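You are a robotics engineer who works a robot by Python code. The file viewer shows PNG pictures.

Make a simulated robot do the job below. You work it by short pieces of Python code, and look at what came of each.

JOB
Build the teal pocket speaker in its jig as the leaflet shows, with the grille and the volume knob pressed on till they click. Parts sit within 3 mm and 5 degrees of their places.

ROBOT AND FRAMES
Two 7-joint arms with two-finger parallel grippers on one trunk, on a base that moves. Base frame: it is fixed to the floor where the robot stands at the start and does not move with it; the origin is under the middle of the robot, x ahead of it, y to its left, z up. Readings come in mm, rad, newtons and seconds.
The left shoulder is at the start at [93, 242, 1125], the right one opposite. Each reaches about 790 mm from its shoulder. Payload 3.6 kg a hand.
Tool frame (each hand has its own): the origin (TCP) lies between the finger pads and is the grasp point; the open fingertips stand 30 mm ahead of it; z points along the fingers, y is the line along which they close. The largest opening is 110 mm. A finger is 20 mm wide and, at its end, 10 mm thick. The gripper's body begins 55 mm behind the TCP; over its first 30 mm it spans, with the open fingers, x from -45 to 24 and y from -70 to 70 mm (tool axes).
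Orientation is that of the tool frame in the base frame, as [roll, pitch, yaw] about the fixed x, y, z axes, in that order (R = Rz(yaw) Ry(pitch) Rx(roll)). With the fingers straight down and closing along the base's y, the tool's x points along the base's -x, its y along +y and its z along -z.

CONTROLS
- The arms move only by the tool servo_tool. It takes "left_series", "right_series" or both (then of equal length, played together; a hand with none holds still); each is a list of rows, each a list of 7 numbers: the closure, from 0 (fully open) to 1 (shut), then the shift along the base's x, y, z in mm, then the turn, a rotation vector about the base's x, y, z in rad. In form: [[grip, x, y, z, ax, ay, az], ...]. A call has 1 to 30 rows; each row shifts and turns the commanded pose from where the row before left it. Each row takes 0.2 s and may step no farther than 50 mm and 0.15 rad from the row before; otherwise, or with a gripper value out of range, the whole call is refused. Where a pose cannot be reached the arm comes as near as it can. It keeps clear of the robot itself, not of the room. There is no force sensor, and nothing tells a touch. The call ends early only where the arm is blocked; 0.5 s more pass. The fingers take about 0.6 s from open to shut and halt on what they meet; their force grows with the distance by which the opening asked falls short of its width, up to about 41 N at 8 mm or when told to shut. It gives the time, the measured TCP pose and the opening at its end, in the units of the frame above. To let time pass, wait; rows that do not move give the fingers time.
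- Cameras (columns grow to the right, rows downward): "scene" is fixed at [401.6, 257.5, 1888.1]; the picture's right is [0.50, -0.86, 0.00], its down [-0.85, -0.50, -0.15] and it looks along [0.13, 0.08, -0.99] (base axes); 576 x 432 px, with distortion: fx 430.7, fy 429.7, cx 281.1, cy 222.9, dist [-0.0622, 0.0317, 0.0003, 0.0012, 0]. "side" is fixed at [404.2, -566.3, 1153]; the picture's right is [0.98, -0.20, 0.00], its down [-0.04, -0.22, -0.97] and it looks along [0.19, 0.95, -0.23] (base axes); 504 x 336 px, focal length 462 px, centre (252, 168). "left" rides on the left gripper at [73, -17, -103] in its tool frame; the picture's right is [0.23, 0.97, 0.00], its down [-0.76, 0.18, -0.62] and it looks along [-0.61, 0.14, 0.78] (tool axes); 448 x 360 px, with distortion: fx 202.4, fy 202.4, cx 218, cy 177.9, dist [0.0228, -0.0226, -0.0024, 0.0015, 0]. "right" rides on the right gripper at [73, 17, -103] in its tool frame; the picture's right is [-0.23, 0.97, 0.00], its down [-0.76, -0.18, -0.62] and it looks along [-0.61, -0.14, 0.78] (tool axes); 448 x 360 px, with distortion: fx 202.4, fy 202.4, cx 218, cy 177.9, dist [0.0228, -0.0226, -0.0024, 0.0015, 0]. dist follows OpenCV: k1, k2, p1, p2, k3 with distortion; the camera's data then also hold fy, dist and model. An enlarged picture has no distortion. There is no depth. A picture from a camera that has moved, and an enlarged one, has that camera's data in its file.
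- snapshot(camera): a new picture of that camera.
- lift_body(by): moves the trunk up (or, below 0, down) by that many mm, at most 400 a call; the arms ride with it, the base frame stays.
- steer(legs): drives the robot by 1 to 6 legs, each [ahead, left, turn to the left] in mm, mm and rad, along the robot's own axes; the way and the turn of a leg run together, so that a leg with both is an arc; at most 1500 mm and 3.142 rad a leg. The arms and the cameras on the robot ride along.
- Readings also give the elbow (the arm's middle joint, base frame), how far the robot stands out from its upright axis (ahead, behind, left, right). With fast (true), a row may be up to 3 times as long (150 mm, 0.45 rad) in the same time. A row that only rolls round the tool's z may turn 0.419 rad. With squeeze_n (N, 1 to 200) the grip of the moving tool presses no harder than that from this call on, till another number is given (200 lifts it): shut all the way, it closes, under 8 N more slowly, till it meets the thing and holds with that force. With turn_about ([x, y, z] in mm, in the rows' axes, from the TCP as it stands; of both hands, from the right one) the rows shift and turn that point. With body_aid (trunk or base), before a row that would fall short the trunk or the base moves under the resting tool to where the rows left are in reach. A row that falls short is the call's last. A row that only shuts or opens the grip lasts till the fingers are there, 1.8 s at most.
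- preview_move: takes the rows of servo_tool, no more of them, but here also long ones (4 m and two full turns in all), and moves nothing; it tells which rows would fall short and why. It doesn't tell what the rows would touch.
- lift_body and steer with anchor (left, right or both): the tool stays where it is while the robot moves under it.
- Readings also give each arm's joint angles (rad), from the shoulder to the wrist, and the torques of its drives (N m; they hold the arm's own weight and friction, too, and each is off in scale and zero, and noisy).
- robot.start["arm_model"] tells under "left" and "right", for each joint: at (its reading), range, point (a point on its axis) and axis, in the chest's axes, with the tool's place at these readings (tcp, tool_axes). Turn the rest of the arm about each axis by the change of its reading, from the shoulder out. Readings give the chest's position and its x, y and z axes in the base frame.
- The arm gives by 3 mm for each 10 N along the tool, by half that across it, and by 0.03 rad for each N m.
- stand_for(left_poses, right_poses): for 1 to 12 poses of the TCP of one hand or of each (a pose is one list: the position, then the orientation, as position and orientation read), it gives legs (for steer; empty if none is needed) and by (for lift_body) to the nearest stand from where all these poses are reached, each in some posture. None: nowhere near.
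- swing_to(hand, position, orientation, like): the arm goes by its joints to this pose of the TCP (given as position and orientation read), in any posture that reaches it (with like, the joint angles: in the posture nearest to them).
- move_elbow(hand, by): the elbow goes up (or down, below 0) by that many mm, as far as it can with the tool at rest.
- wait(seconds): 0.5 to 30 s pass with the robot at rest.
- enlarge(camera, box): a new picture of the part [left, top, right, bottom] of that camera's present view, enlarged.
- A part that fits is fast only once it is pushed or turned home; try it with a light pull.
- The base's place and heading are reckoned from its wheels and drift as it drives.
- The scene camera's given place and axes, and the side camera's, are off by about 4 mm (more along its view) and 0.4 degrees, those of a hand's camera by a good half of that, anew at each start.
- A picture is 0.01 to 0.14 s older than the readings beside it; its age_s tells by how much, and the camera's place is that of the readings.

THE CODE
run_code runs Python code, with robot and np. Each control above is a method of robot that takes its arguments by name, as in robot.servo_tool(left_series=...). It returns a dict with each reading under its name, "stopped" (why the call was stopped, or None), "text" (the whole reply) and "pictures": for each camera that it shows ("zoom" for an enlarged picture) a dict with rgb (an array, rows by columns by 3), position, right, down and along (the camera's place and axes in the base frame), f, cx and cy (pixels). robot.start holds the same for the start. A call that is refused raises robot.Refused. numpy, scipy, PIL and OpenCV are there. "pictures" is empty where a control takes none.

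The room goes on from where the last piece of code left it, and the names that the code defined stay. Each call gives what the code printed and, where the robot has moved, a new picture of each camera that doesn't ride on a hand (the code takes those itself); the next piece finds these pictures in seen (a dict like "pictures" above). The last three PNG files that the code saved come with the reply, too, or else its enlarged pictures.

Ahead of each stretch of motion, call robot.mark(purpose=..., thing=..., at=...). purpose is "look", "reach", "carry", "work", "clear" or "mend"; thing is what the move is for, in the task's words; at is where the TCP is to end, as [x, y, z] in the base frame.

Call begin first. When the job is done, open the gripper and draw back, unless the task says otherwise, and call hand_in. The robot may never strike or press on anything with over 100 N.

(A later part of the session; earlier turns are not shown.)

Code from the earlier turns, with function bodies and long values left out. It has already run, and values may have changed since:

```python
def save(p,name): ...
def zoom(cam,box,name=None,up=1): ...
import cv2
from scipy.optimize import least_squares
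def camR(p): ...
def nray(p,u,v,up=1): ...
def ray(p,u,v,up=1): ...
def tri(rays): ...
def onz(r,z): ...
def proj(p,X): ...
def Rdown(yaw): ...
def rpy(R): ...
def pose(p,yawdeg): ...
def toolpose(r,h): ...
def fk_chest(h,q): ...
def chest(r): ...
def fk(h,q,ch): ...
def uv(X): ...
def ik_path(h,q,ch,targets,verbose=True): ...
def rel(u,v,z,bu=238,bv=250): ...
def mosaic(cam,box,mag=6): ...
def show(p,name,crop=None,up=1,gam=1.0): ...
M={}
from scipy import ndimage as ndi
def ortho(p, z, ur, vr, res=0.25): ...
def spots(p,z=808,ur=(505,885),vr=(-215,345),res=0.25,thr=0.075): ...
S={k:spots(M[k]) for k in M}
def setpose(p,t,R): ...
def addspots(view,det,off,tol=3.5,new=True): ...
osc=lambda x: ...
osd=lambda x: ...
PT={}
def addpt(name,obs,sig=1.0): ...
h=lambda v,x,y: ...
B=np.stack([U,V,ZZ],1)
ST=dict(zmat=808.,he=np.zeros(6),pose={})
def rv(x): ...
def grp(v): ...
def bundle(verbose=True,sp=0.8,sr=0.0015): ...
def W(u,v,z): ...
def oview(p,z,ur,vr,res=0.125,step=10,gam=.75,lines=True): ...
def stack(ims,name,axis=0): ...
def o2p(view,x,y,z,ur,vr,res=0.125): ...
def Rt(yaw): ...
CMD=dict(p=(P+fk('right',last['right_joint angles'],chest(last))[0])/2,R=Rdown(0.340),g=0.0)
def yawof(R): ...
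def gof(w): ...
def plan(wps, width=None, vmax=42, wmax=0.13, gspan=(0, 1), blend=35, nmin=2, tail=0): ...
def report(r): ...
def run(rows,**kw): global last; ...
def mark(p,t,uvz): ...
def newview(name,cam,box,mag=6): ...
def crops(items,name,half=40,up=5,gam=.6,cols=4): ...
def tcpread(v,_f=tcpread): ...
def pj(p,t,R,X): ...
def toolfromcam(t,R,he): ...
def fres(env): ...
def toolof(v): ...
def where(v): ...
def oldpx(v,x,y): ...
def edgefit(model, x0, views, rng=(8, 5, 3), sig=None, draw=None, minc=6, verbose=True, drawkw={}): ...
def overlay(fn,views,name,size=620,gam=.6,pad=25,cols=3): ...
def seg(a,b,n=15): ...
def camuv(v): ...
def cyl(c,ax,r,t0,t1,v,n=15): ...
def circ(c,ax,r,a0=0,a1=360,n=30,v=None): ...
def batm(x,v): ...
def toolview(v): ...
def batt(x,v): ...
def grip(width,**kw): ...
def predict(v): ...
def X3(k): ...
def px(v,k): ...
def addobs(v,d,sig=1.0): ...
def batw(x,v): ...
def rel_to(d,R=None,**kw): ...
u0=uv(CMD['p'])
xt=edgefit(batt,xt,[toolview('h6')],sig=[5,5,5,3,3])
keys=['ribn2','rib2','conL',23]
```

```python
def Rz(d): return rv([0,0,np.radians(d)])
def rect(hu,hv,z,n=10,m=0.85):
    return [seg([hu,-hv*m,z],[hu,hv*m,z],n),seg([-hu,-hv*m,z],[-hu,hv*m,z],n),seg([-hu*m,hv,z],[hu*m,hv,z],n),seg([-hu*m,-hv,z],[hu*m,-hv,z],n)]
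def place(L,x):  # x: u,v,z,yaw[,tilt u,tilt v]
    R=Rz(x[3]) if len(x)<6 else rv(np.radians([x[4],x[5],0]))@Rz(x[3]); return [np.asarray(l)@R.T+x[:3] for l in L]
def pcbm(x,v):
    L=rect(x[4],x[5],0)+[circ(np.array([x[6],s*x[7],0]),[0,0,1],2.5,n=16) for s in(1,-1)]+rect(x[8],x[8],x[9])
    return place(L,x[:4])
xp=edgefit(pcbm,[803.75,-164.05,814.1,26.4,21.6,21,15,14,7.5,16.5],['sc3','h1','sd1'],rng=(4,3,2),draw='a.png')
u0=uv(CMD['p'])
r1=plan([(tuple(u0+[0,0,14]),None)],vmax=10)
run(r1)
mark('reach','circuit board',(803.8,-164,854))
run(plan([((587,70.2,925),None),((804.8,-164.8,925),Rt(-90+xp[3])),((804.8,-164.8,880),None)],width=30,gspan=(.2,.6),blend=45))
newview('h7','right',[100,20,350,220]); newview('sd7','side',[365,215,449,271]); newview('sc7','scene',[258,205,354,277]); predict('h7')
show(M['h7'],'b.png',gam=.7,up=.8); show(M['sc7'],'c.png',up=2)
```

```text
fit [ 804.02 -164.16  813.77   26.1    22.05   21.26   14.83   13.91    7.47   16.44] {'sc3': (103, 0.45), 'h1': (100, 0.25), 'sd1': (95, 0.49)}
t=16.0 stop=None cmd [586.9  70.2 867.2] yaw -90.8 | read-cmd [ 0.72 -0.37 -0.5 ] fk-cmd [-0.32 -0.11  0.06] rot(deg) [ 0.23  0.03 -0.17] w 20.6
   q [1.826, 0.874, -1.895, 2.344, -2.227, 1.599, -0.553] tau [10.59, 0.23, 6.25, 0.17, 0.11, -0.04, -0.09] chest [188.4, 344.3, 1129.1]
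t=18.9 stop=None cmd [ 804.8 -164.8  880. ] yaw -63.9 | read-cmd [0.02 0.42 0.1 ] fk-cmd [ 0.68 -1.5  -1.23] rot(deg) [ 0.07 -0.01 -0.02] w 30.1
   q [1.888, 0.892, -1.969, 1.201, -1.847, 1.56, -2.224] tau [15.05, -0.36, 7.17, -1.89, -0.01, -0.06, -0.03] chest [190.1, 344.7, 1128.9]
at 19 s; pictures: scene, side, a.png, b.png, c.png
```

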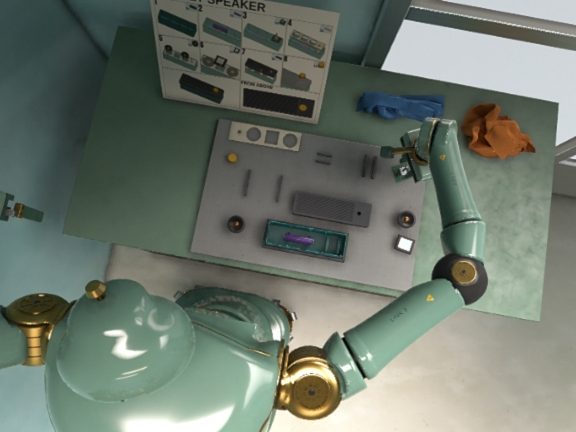

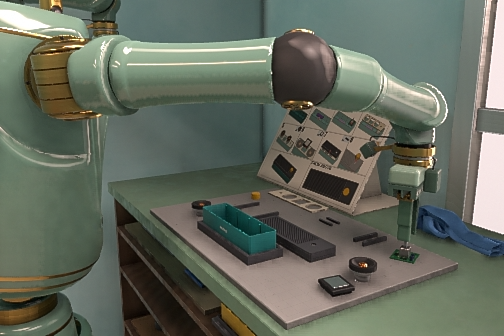

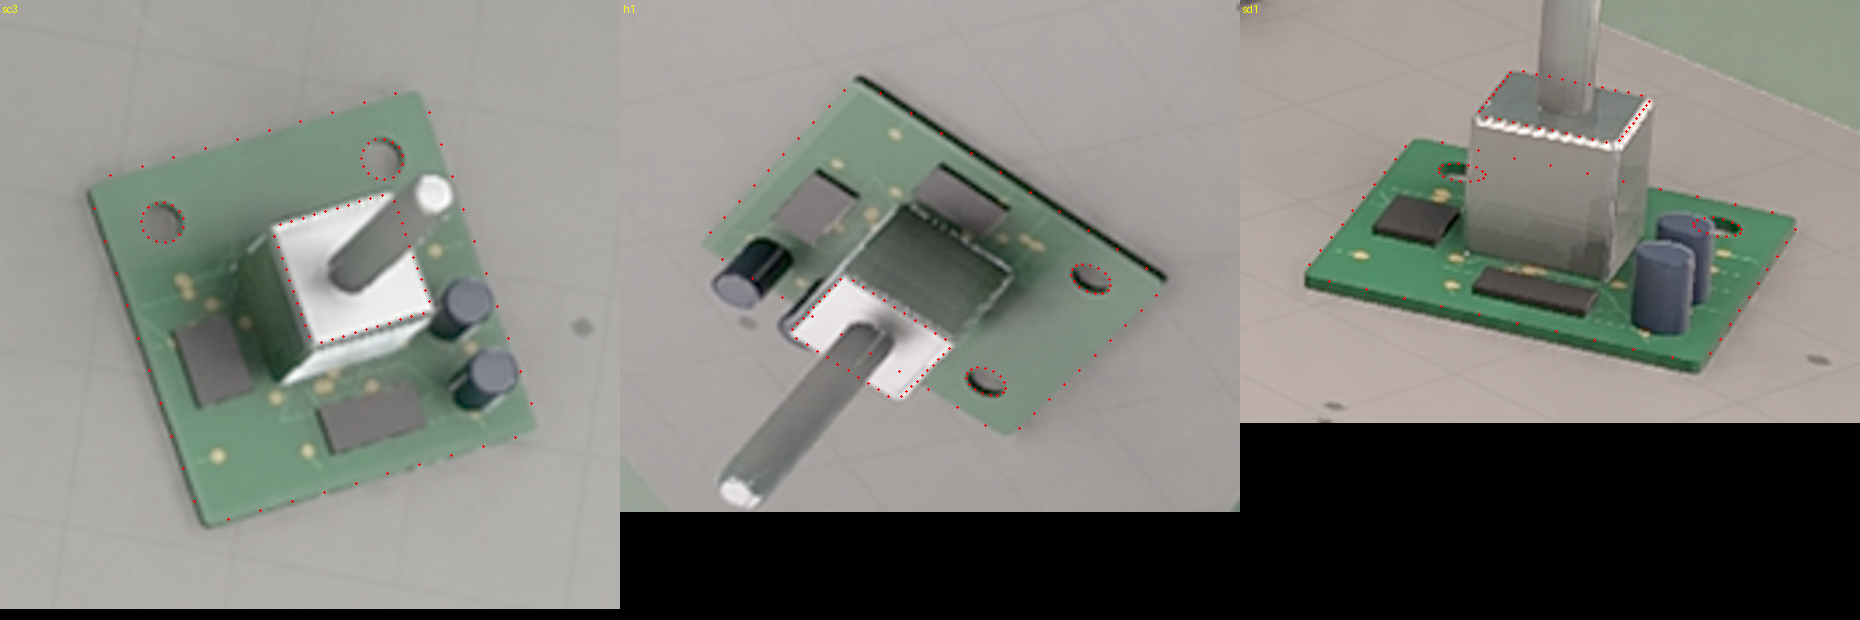

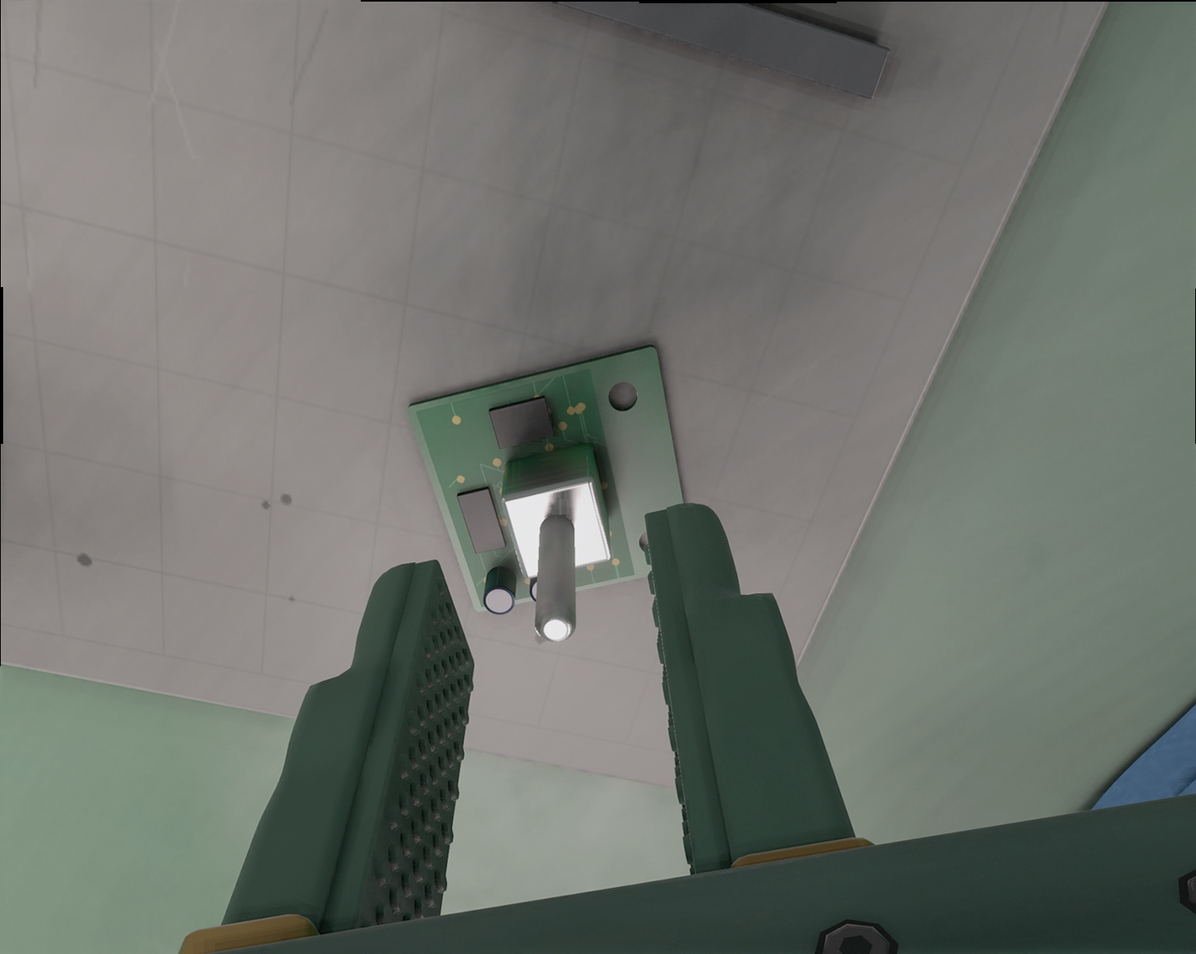

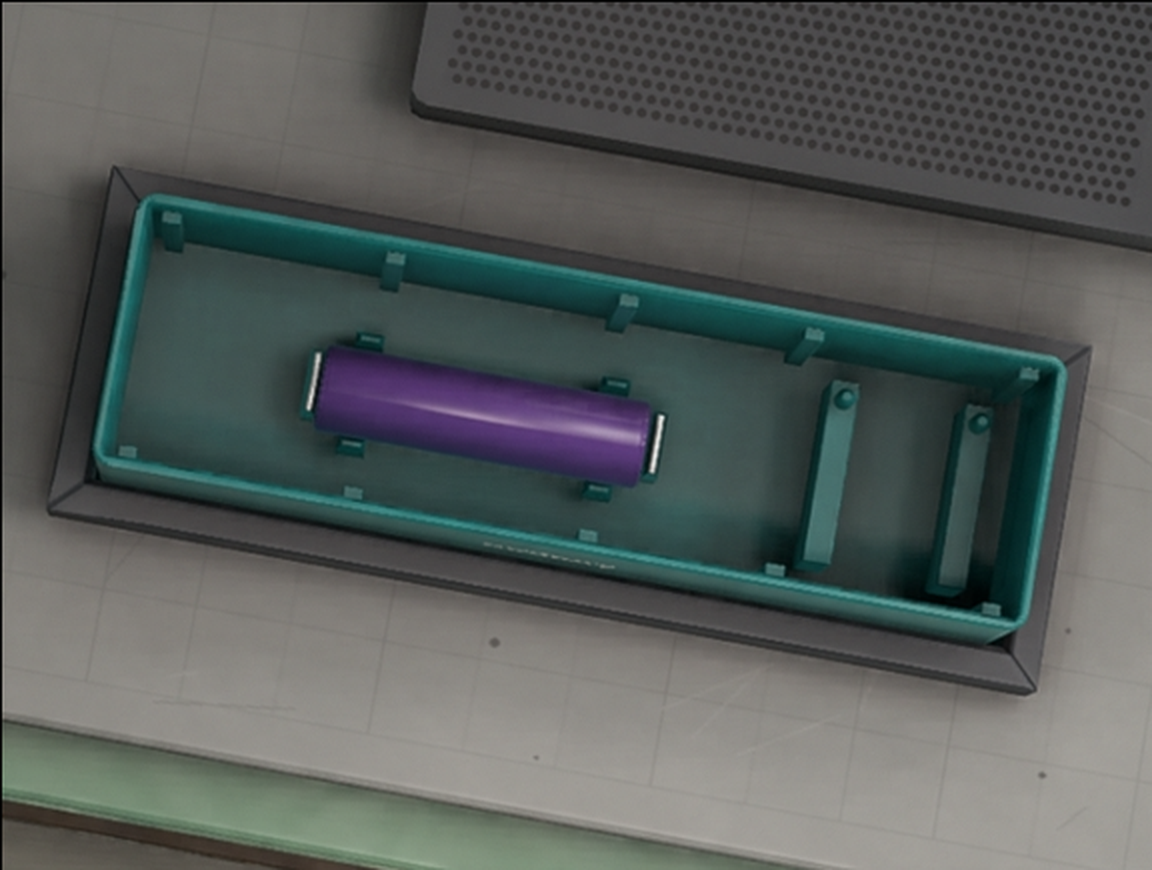

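```python
def locate(v,tol=1.6,**kw):
    predict(v); S[v]=spots(M[v],ST['zmat']); n=addspots(v,S[v],lambda x:0*x,tol=tol,new=False); print('spots',n,len(S[v]))
    return n
locate('h7'); bundle(False,sp=.5); where('h7'); print(ST['he'],ST['det']['tcp h7'],np.abs(ST['det']['h7']).max())
def pcbm(x,v,hu=21.75,hv=21.0):
    L=rect(hu,hv,0)+[circ(np.array([15.0,s*14.0,0]),[0,0,1],2.5,n=20) for s in((1,) if v[0]=='h' and v!='h1' else(1,-1))]+rect(7.4,7.4,16.3)
    return place(L,x[:4] if len(x)<6 else x[:6])
def pcbm2(x,v):
    L=rect(x[4],x[5],0)+[circ(np.array([x[6],s*x[7],0]),[0,0,1],x[10],n=20) for s in((1,) if v=='h7' else(1,-1))]+rect(x[8],x[8],x[9])
    return place(L,x[:4])
xp=edgefit(pcbm2,list(xp)+[2.5],['h7','sc3','h1','sd1'],rng=(6,3,2),draw='a.png',drawkw=dict(cols=2))
print('shaft',PT['shaft'])
```

```text
spots 3 3
h7 TCP [ 804.18 -165.43  879.54] tip [ 804.15 -165.44  849.54] yaw -63.97 true-cmd [-0.62 -0.63 -0.46] rot(deg) [-0.    0.07 -0.08]
[-1.34  1.71  0.79 -0.25  0.59  2.46] [-0.28 -0.09  0.43 -0.66  0.52 -0.37] 0.18473851434578137
fit [ 804.31 -164.36  813.67   26.54   22.13   21.03   14.79   13.94    7.34   16.38    2.45] {'h7': (84, 0.36), 'sc3': (107, 0.36), 'h1': (107, 0.27), 'sd1': (101, 0.48)}
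shaft [ 804.63 -164.47  861.21]
at 19 s; pictures: a.png
```

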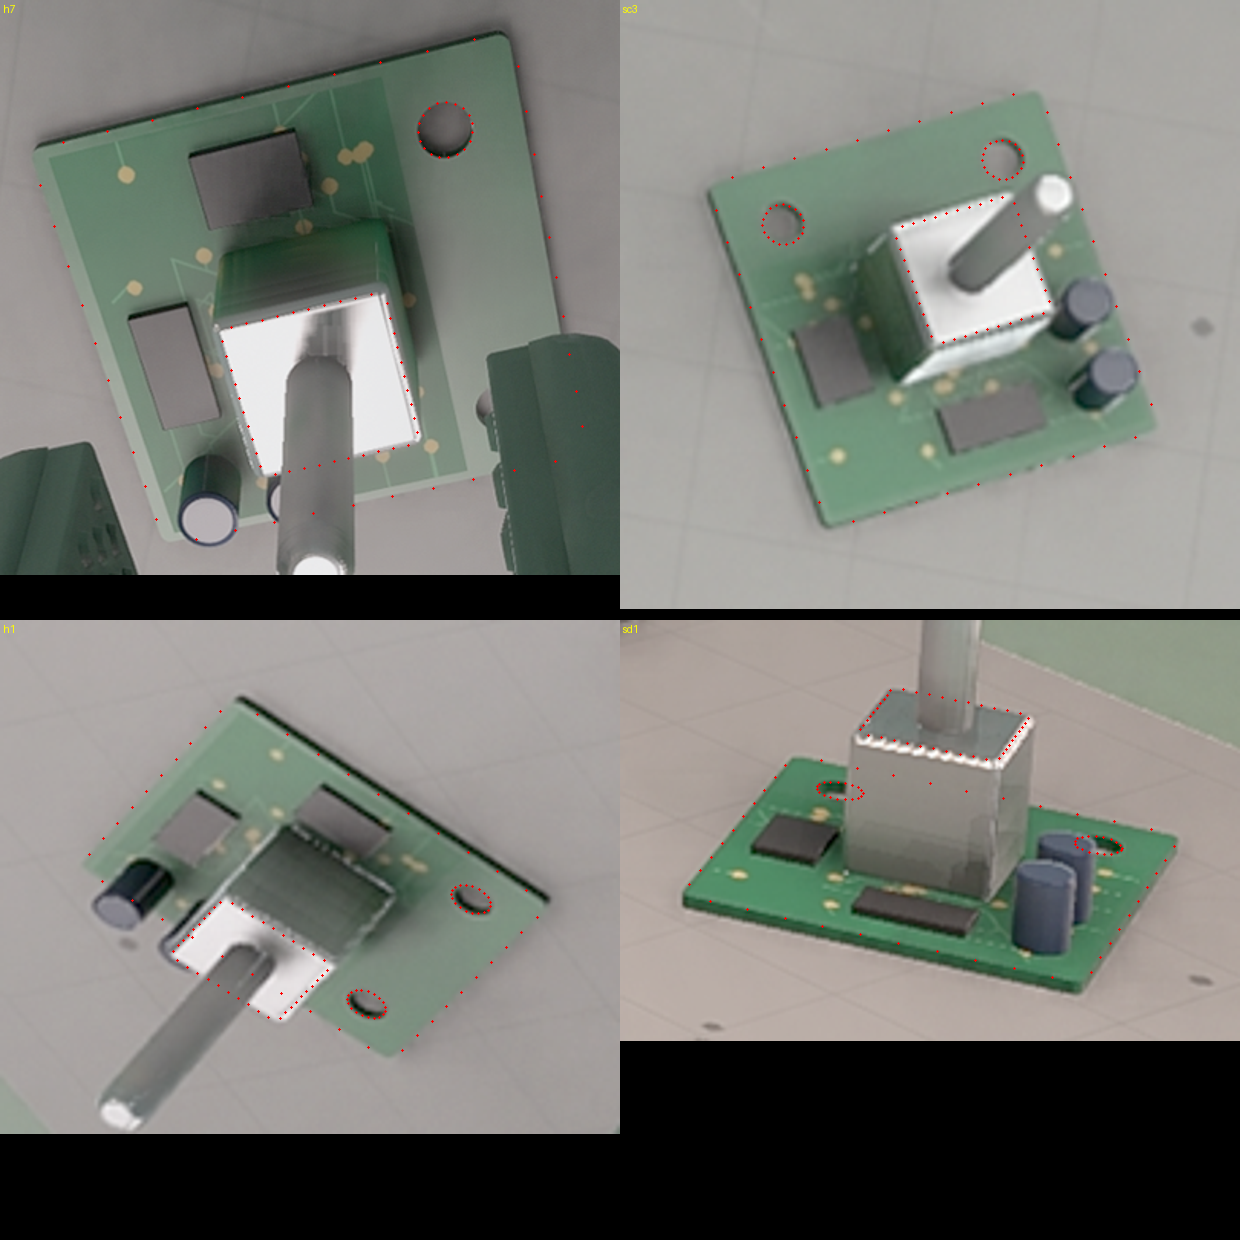

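```python
run(rel_to([0.15,1.05,-26.2],Rt(-63.5),vmax=16,width=24))
grip(0)
mark('carry','circuit board',(585.1,-15.2,876))
u0=uv(CMD['p'])
run(plan([((u0[0],u0[1],930),None),((585.4,-16,930),Rt(-90.7)),((585.4,-16,904),None)],blend=45))
newview('h8','right',[100,0,380,230]); newview('sd8','side',[210,185,294,270]); predict('h8')
show(M['h8'],'a.png',gam=.7,up=.8); show(M['sd8'],'b.png',up=2)
```

```text
t=20.1 stop=None cmd [ 804.95 -163.75  853.8 ] yaw -63.5 | read-cmd [-0.34 -0.02  0.2 ] fk-cmd [ 2.03 -0.58 -0.38] rot(deg) [ 0.09 -0.06  0.04] w 23.6
   q [1.827, 0.874, -1.958, 1.173, -1.836, 1.503, -2.215] tau [15.92, 0.8, 7.12, -1.09, 0.05, -0.04, -0.05] chest [190.1, 344.8, 1128.9]
t=20.7 stop=None cmd [ 804.95 -163.75  853.8 ] yaw -63.5 | read-cmd [-0.95 -0.22 -0.1 ] fk-cmd [ 1.21 -0.83 -1.06] rot(deg) [0.04 0.06 0.04] w 14.6
   q [1.826, 0.876, -1.958, 1.176, -1.838, 1.503, -2.215] tau [15.1, -0.64, 6.53, -1.71, 0.14, 0.06, -0.08] chest [190.1, 344.9, 1128.9]
t=23.3 stop=None cmd [585.4 -16.  904. ] yaw -90.7 | read-cmd [ 1.48 -0.41 -2.3 ] fk-cmd [ 1.55 -0.22 -1.  ] rot(deg) [-0.11  0.09  0.02] w 14.6
   q [2.021, 1.199, -1.963, 2.381, -2.135, 1.672, -0.904] tau [8.53, -1.42, 6.83, 0.29, 0.03, -0.14, -0.1] chest [189.6, 345.7, 1127.1]
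at 23 s; pictures: scene, side, a.png, b.png
```

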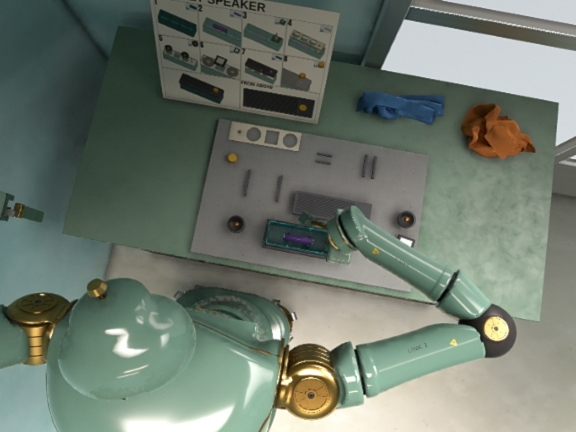

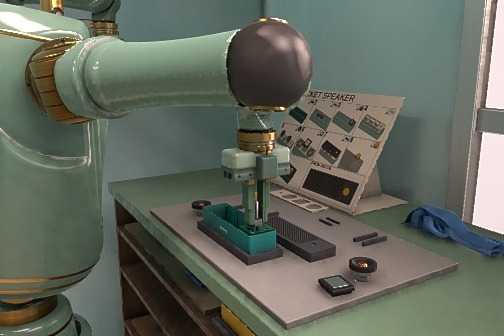

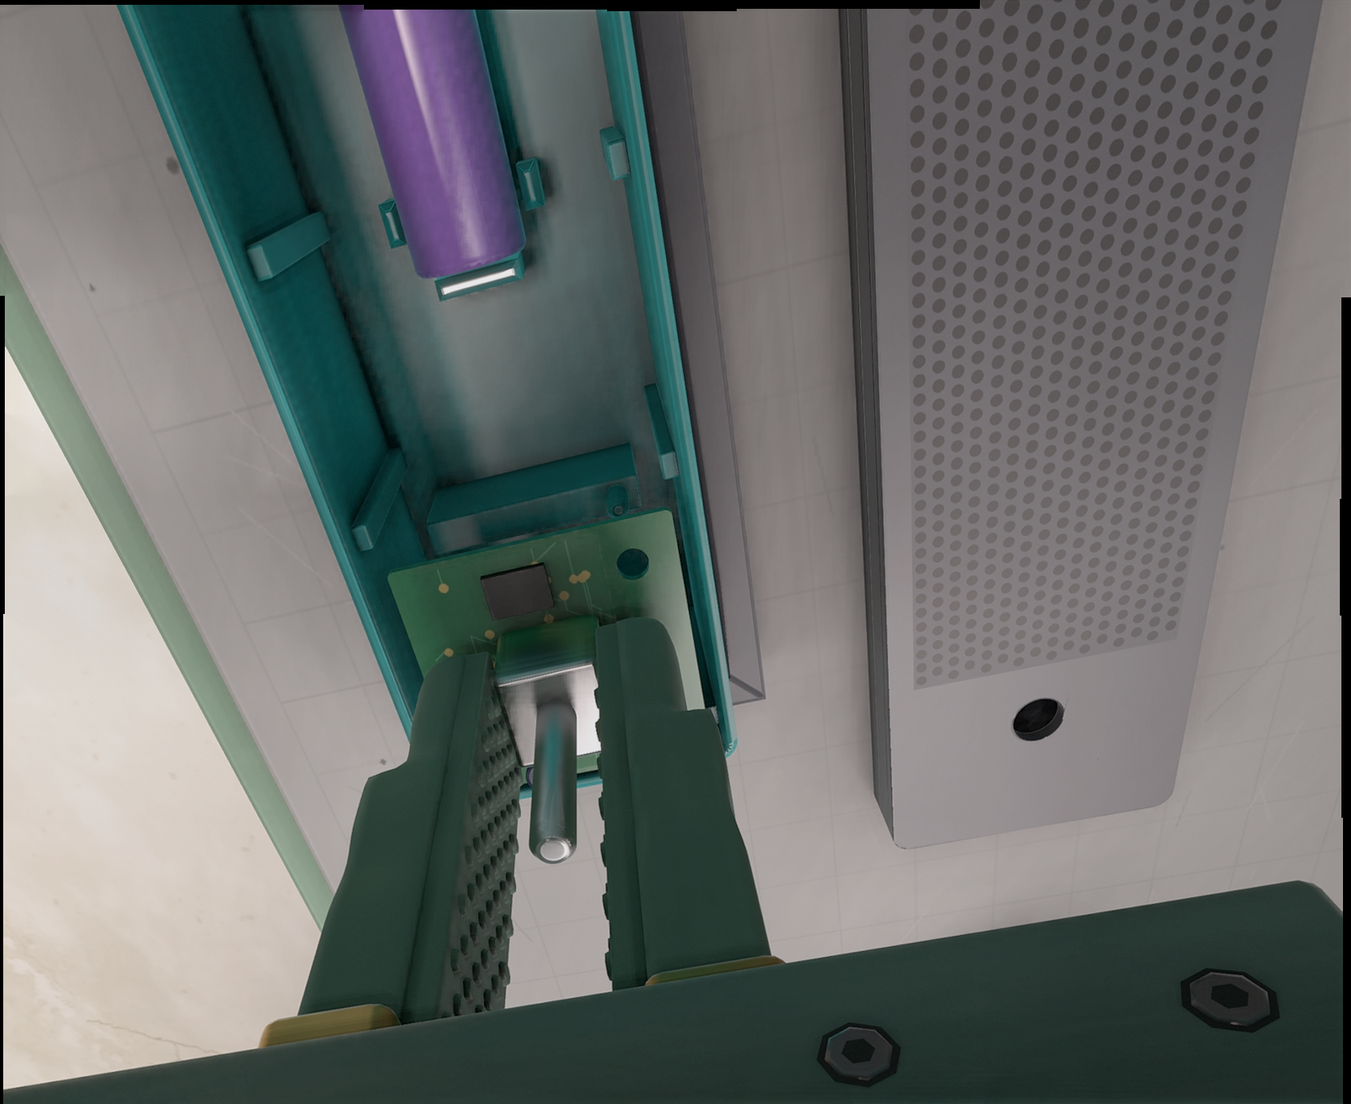

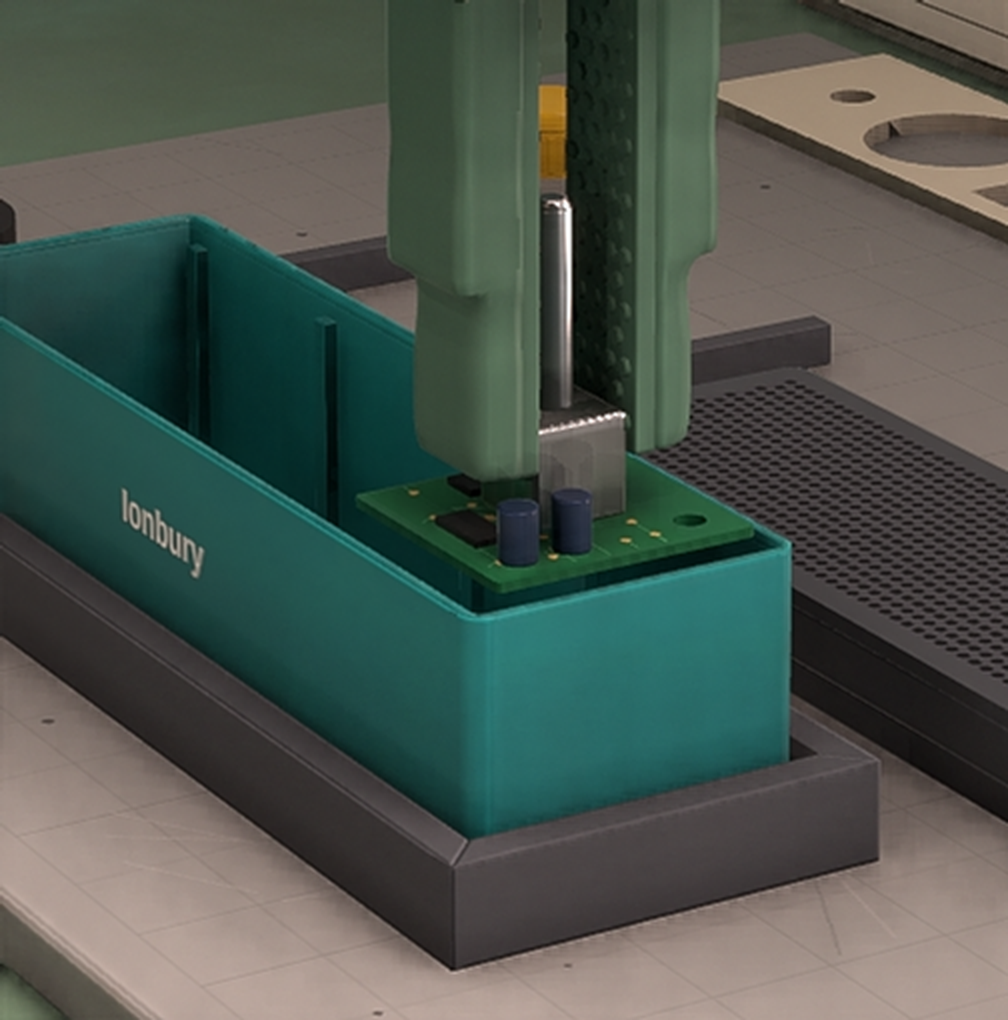

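```python
def shift(va,vb,z,ur,vr,res=.1):
    a=ortho(M[va],z,ur,vr,res)[0].astype(np.float32).mean(2); b=ortho(M[vb],z,ur,vr,res)[0].astype(np.float32).mean(2)
    f=lambda x:ndi.gaussian_filter(x,2)-ndi.gaussian_filter(x,12)
    Wm=np.eye(2,3,dtype=np.float32); cc,Wm=cv2.findTransformECC(f(a),f(b),Wm,cv2.MOTION_TRANSLATION,(3,100,1e-5),None,1)
    return np.array([-Wm[1,2]*res,-Wm[0,2]*res,cc])
print('left',shift('sc2','sc7',858,(566,608),(112,143)),'right',shift('sc2','sc7',858,(562,608),(-35,15)),'grille',shift('sc2','sc7',828,(645,665),(-20,30)))
n=locate('h8',tol=2)
keys=['ribn3','rib3','ribn4','rib4','conR','tabRF','tabRN','pinL','jig_pn',17,23,20]
crops([('h8',*px('h8',k)) for k in keys],'a.png',half=40,up=4,cols=4); where('h8')
```

```text
left [-0.46  0.06  0.93] right [-0.13  0.21  0.95] grille [-0.1   0.    0.99]
spots 1 1
h8 TCP [586.63 -16.09 901.82] tip [586.56 -16.13 871.82] yaw -90.65 true-cmd [ 1.23 -0.09 -2.18] rot(deg) [-0.08  0.13  0.05]
at 23 s; pictures: a.png
```

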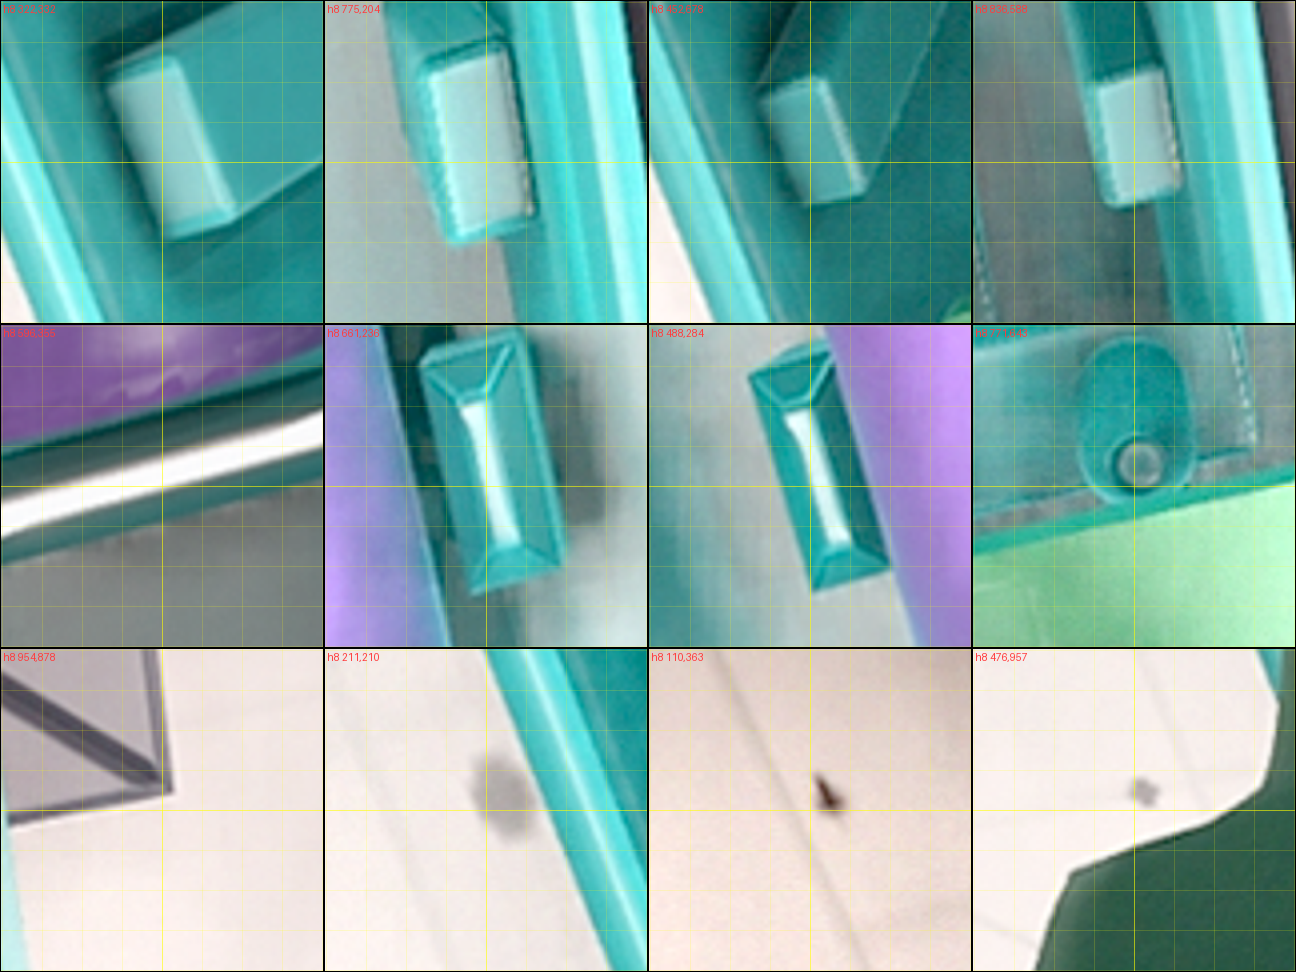

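```python
def pnp(v,d,sig=1.0,sp=.6,sr=.0012,pts=None):
    P,R=tcpread(v); t0,R0=P+R@ST['HE'][0],R@ST['HE'][1]
    X=np.array([B@(X3(k) if pts is None or k not in pts else pts[k]) for k in d]); q=np.array(list(d.values()),float)
    def res(x):
        Rr=rv(x[3:]/1000)@R0; return np.r_[(np.array([pj(M[v],t0+x[:3],Rr,a) for a in X])-q).ravel()/sig,x[:3]/sp,x[3:]/1000/sr]
    s=least_squares(res,np.zeros(6),loss='soft_l1',f_scale=2); x=s.x
    setpose(M[v],t0+x[:3],rv(x[3:]/1000)@R0); print('pnp',x,'res',res(x)[:-6].round(1)); where(v)
pnp('h8',{'ribn3':(324,328),'rib3':(774.3,199),'ribn4':(452.7,673),'rib4':(839,582),'conR':(599,350),'tabRF':(661.8,232),'tabRN':(489.5,281.3),'pinL':(772,637.7),'jig_pn':(956.6,873.6),17:(215,207),23:(114.5,359.5),20:(478.4,952.5)})
def pcbh(x,v):
    hu,hv=21.95,21.0
    if v[0]=='h': L=[seg([-20,hv,0],[20,hv,0],20),seg([-hu,19,0],[-hu,5,0]),seg([hu,19,0],[hu,-8,0]),circ(np.array([14.85,13.95,0]),[0,0,1],2.45,n=24),seg([-6,7.34,16.38],[6,7.34,16.38]),seg([-6,-7.34,16.38],[5,-7.34,16.38]),circ(np.array([0,0,47.5]),[0,0,1],1.5,n=12)]
    else: L=[seg([-hu,-19,0],[-hu,19,0]),seg([-20,-hv,0],[20,-hv,0]),seg([hu,-19,0],[hu,0,0]),circ(np.array([14.85,-13.95,0]),[0,0,1],2.45,n=24),seg([-20,-hv,-1.6],[20,-hv,-1.6])]
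    return place(L,x)
P,R=toolof('h8'); c=uv(P+R@[0,0,39.6])
xq=edgefit(pcbh,[*c,-0.7,0,0],['h8','sd8'],rng=(8,4,2),sig=[5,5,5,3,1,1],draw='a.png')
print('holes',place([np.array([[14.85,13.95,-1.6],[14.85,-13.95,-1.6]])],xq)[0],'pins',PT['pinL'],PT['pinR'])
inh=R.T@(W(*xq[:3])-P); print('in hand',inh)
```

```text
pnp [ 0.17 -0.28  0.81 -0.5   1.42 -1.35] res [ 0.7 -0.7  1.7  0.1  1.6 -0.2 -2.2  0.3 -1.   1.1  0.6 -0.5  0.2 -0.8  0.4  0.2 -1.3  0.2 -0.7  0.1 -1.1  0.7 -0.   0.2]
h8 TCP [586.44 -16.38 902.65] tip [586.33 -16.42 872.65] yaw -90.73 true-cmd [ 1.04 -0.38 -1.35] rot(deg) [-0.08  0.22 -0.03]
fit [586.43 -16.28 862.85  -0.68   0.74  -0.41] {'h8': (108, 0.28), 'sd8': (82, 0.25)}
holes [[601.46  -2.49 861.54]
 [601.13 -30.38 861.18]] pins [600.28  -1.49 841.59] [600.09 -29.58 841.33]
in hand [ 0.16  0.14 39.8 ]
at 23 s; pictures: a.png
```

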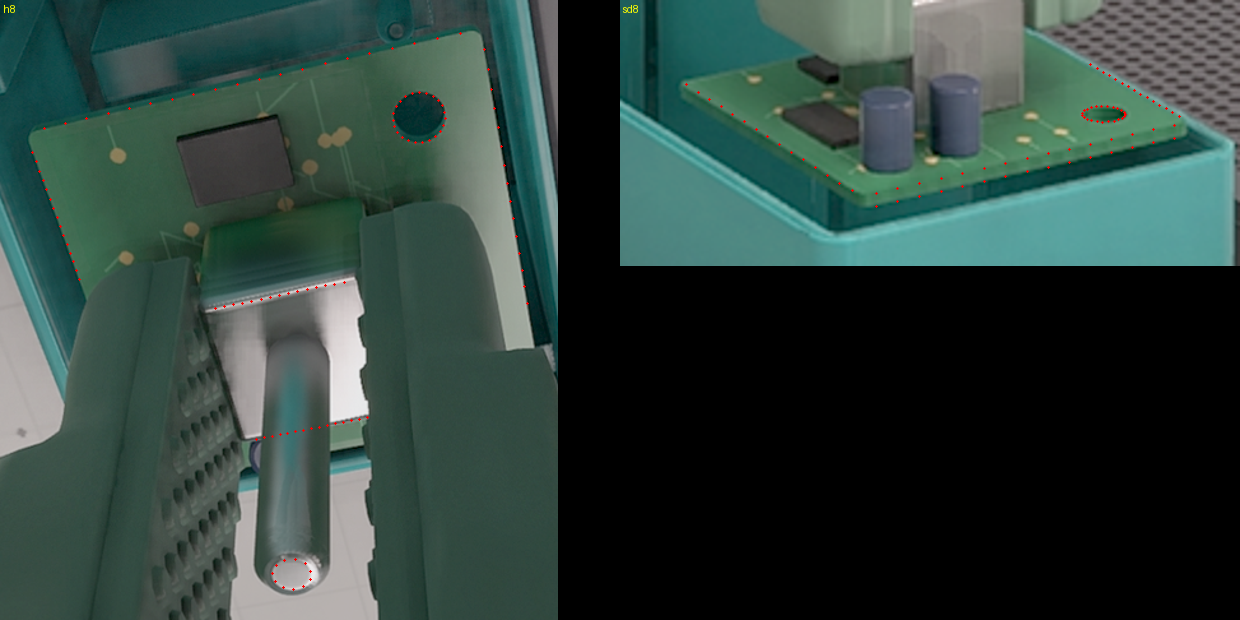

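```python
u0=uv(CMD['p'])
run(plan([(tuple(u0+[-1.1,0.9,-1.5]),None),(tuple(u0+[-1.1,0.9,-18]),None)],vmax=9,blend=2))
newview('h9','right',[100,0,310,180]); predict('h9')
keys=['ribn3','rib3','ribn4','rib4','conR','tabRF','tabRN','pinL']
crops([('h9',*px('h9',k)) for k in keys],'a.png',half=40,up=4,cols=4); where('h9')
P,R=toolof('h9'); hl=P+R@(toolof('h8')[1].T@(W(*place([np.array([[14.85,13.95,0]])],xq)[0][0])-toolof('h8')[0])); print('hole',uv(hl))
show(M['h9'],'b.png',gam=.6,up=.9)
```

```text
t=24.8 stop=None cmd [584.3 -15.1 886. ] yaw -90.7 | read-cmd [-0.25  0.57 -0.2 ] fk-cmd [ 0.17  0.46 -0.22] rot(deg) [-0.06  0.09  0.08] w 14.6
   q [1.972, 1.192, -1.979, 2.381, -2.173, 1.63, -0.871] tau [8.55, -1.53, 6.78, -0.53, -0.03, -0.11, -0.04] chest [189.6, 345.8, 1127.1]
h9 TCP [584.04 -14.27 885.41] tip [583.95 -14.28 855.41] yaw -90.64 true-cmd [-0.26  0.83 -0.59] rot(deg) [-0.02  0.16  0.06]
hole [599.06  -0.34 845.93]
at 25 s; pictures: scene, side, a.png, b.png
```

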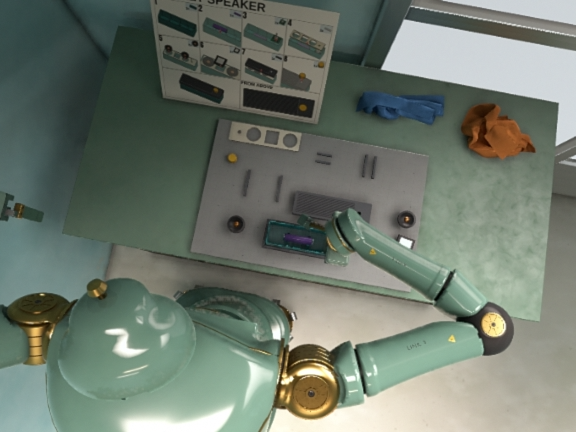

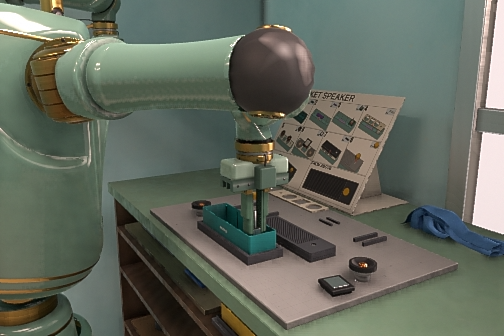

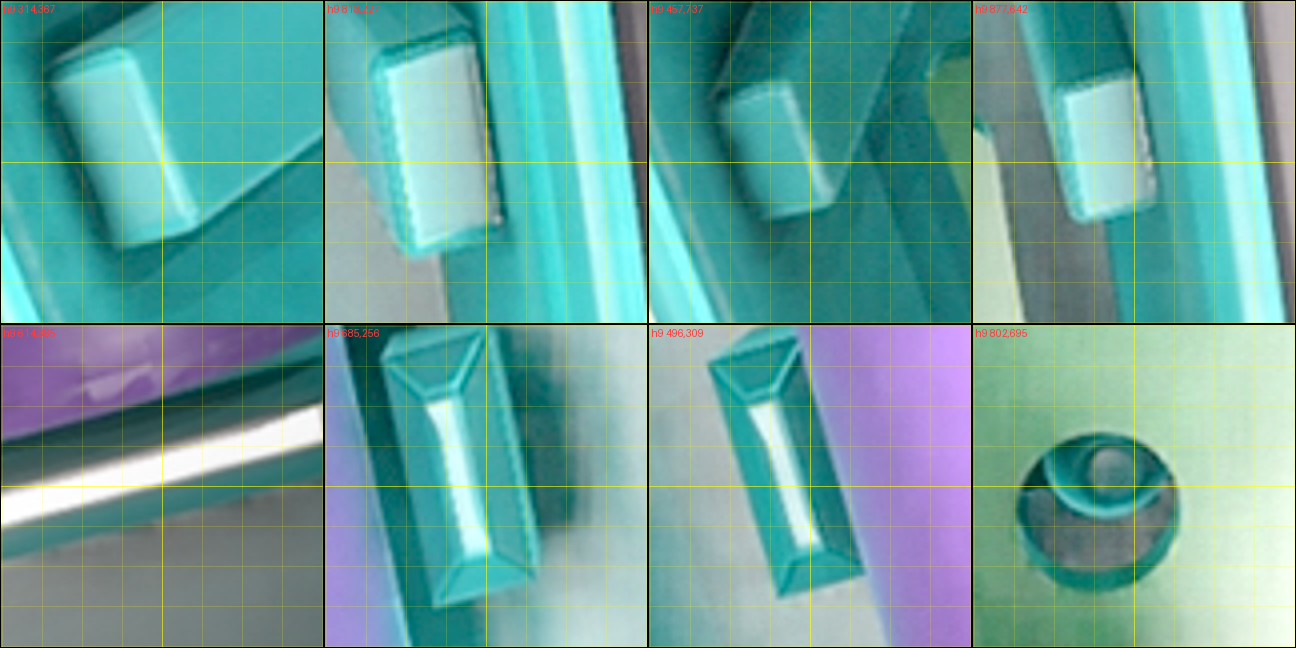

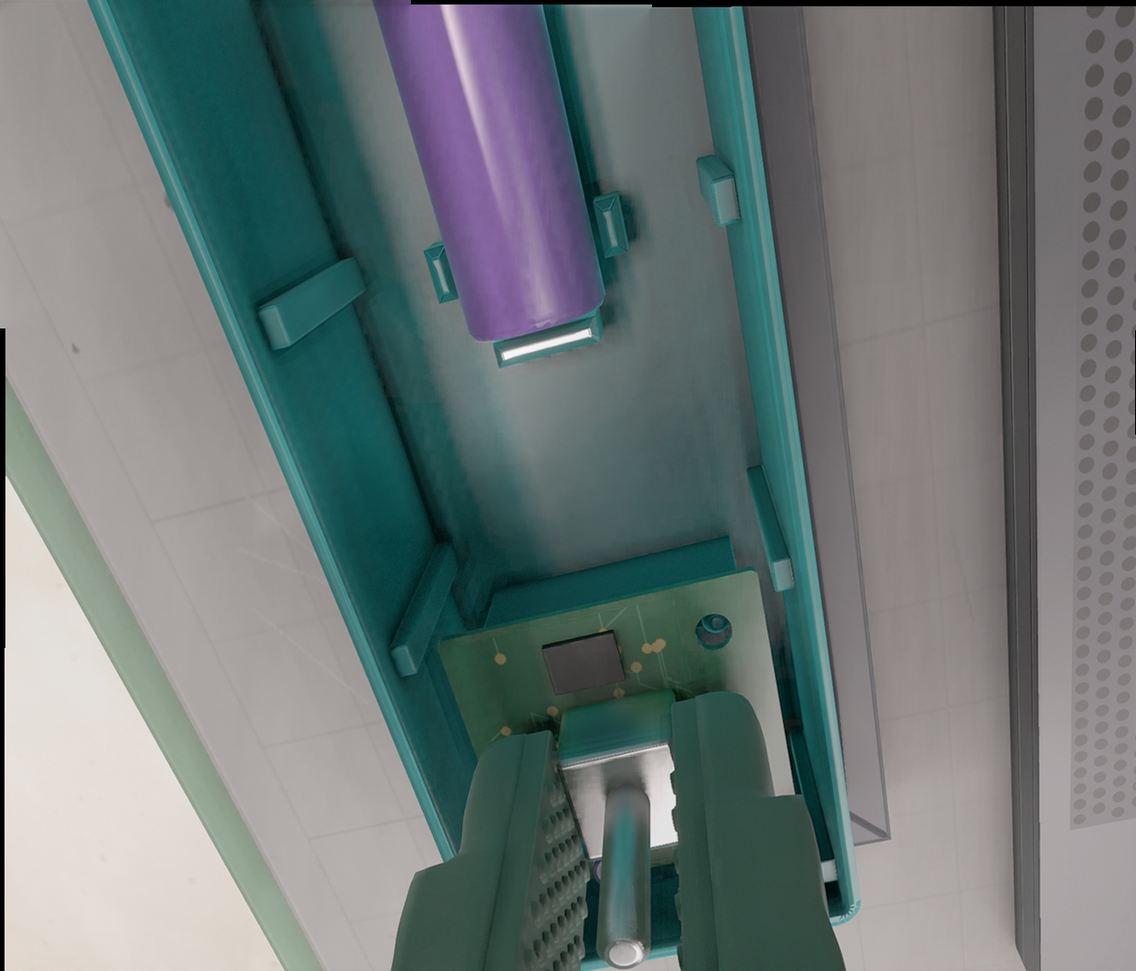

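```python
pnp('h9',{'ribn3':(304,363.5),'rib3':(806.5,223),'ribn4':(448,734.5),'rib4':(870,638),'conR':(608,391.5),'tabRF':(677.7,253),'tabRN':(489,306.7),'pinL':(796.5,690.5)})
P,R=toolof('h9'); hl=uv(P+R@(toolof('h8')[1].T@(W(*place([np.array([[14.85,13.95,0]])],xq)[0][0])-toolof('h8')[0]))); print('hole',hl,'seen',uv(onz(ray(M['h9'],793,701.5),hl[2])),'pin',PT['pinL'],PT['rail1a'],PT['rail1c'])
```

```text
pnp [ 0.93 -0.24  0.22  0.42  0.18 -0.96] res [ 0.6  0.1  1.5  0.2  1.6  0.  -0.7  0.8 -1.4 -8.9 -0.2  0.3 -0.5 -0.5 -1.   1.4]
h9 TCP [584.76 -14.75 885.6 ] tip [584.67 -14.75 855.6 ] yaw -90.7 true-cmd [ 0.46  0.35 -0.4 ] rot(deg) [0.01 0.16 0.  ]
hole [599.79  -0.81 846.12] seen [599.89  -0.78 846.12] pin [600.28  -1.49 841.59] [566.8    1.46 834.06] [604.1    0.84 833.83]
at 25 s; pictures: none, as the robot has not moved
```

```python
u0=uv(CMD['p'])
run(plan([(tuple(u0+[0.4,-0.6,-1.5]),None),(tuple(u0+[0.4,-0.6,-10.3]),None)],vmax=6,blend=1.5))
newview('h10','right',[100,0,310,180]); predict('h10')
keys=['ribn3','rib3','ribn4','rib4','tabRF','tabRN','pinL']
crops([('h10',*px('h10',k)) for k in keys],'a.png',half=40,up=4,cols=4); where('h10')
show(M['h10'],'b.png',gam=.6,up=.9)
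```

```text
t=25.9 stop=None cmd [584.7 -15.7 875.7] yaw -90.7 | read-cmd [ 0.14 -0.18  1.4 ] fk-cmd [0.94 0.97 0.69] rot(deg) [-0.06  0.09  0.08] w 14.6
   q [1.946, 1.185, -1.988, 2.37, -2.192, 1.606, -0.859] tau [7.9, -0.84, 5.92, 0.32, 0.18, -0.19, -0.09] chest [189.5, 345.8, 1127.2]
h10 TCP [585.04 -15.   876.19] tip [584.97 -15.02 846.19] yaw -90.63 true-cmd [0.34 0.7  0.49] rot(deg) [-0.03  0.14  0.07]
at 26 s; pictures: scene, side, a.png, b.png
```

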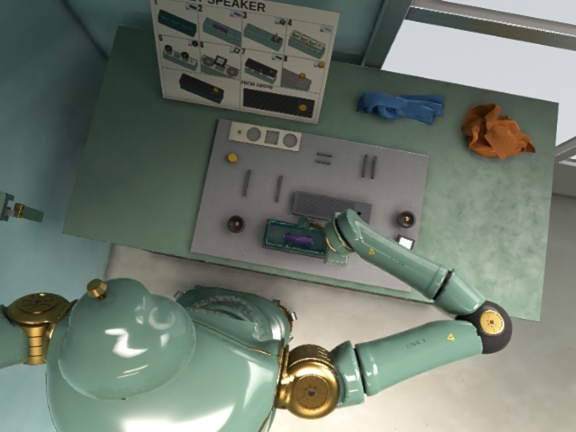

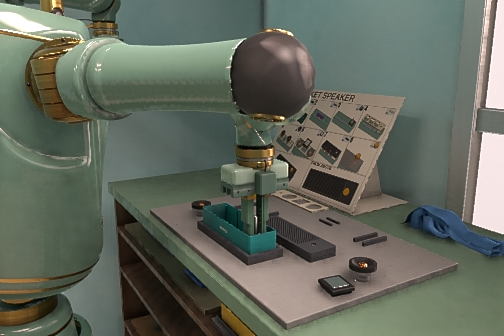

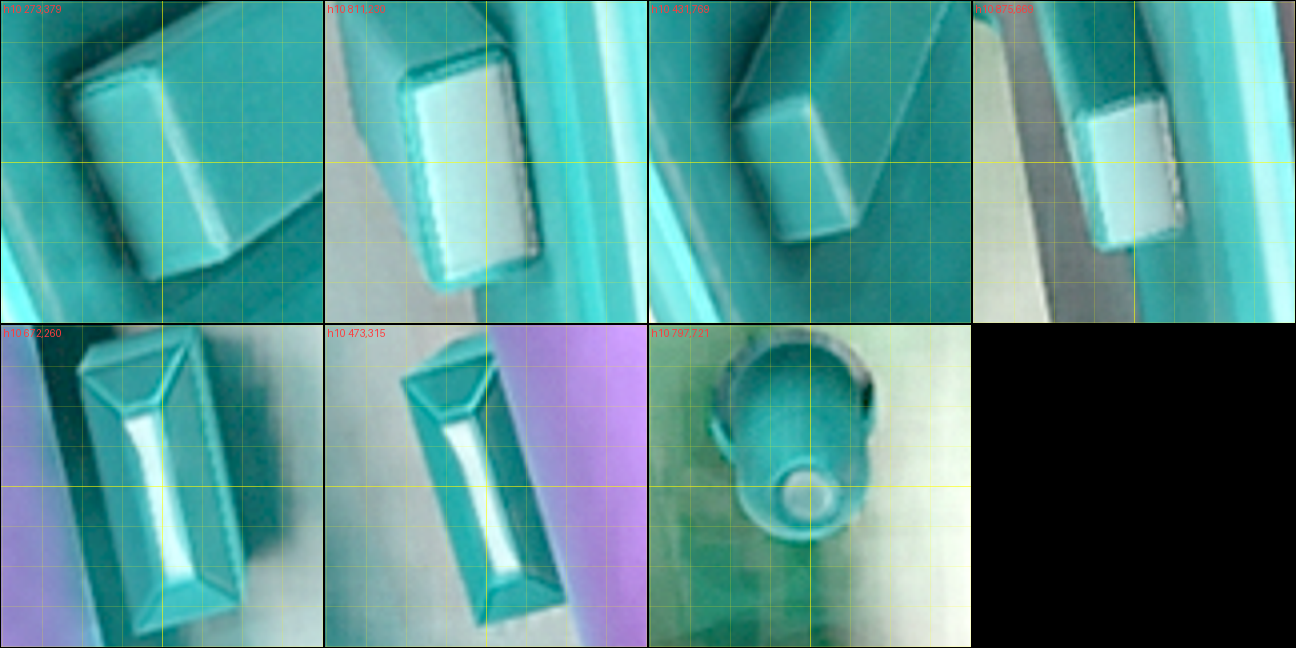

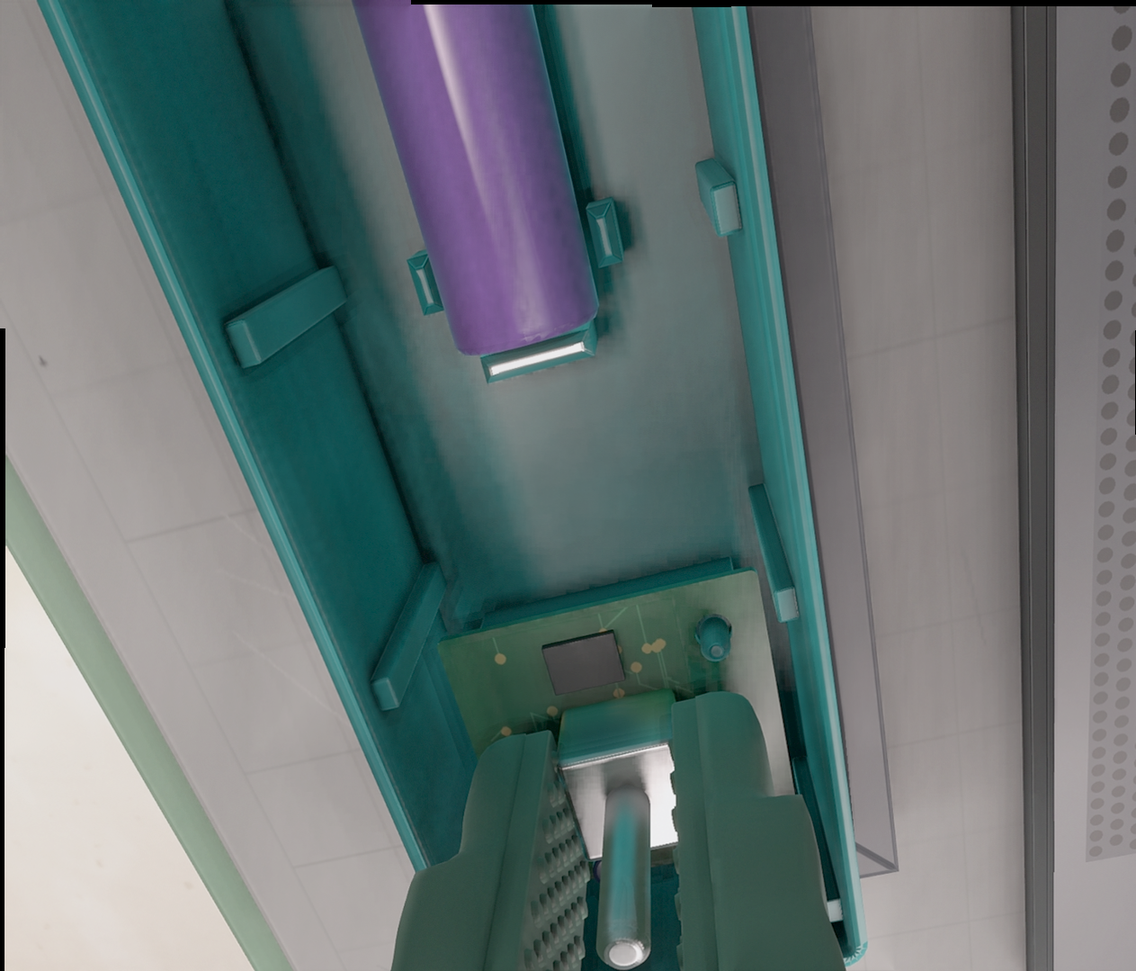

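```python
mark('clear','circuit board',(585,-15.5,935))
grip(23)
def bafm0(x,v):
    hu,hv,vs,rs,v1,r1,vq,hq,v2=x[4:13]
    L=[seg([s*hu,-88,0],[s*hu,88,0],40) for s in(1,-1)]+[seg([-22,s*hv,0],[22,s*hv,0]) for s in(1,-1)]
    L+=[circ(np.array([0,vs,0]),[0,0,1],rs,n=16),circ(np.array([0,v1,0]),[0,0,1],r1),circ(np.array([0,v2,0]),[0,0,1],r1)]+[l+[0,vq,0] for l in rect(hq,x[13],0)]
    return place(L,x[:4])
xf=edgefit(bafm0,[838.6,199.7,816.1,-0.6,24.8,92.1,68,4.8,29.5,19.3,-18.5,18,-66,17.3],['sc2','h1','sd1'],rng=(7,4,2),draw='a.png',drawkw=dict(size=900,cols=2))
stack([oview(M[k],816.1,(808,870),(100,300)) for k in('sc2','h1')],'b.png')
```

```text
t=26.4 stop=None cmd [584.7 -15.7 875.7] yaw -90.7 | read-cmd [-0.23  1.44 -0.3 ] fk-cmd [-0.78  0.88 -0.38] rot(deg) [0.06 0.09 0.08] w 22.9
   q [1.944, 1.187, -1.99, 2.374, -2.194, 1.606, -0.859] tau [8.28, -0.9, 5.98, 0.69, 0.08, -0.02, 0.03] chest [189.6, 345.8, 1127.1]
fit [838.65 199.65 816.08  -0.39  25.19  92.17  67.99   4.8   30.    19.22 -18.04  18.27 -65.99  17.28] {'sc2': (226, 0.01), 'h1': (226, 0.01), 'sd1': (226, 0.0)}
at 26 s; pictures: scene, side, a.png, b.png
```

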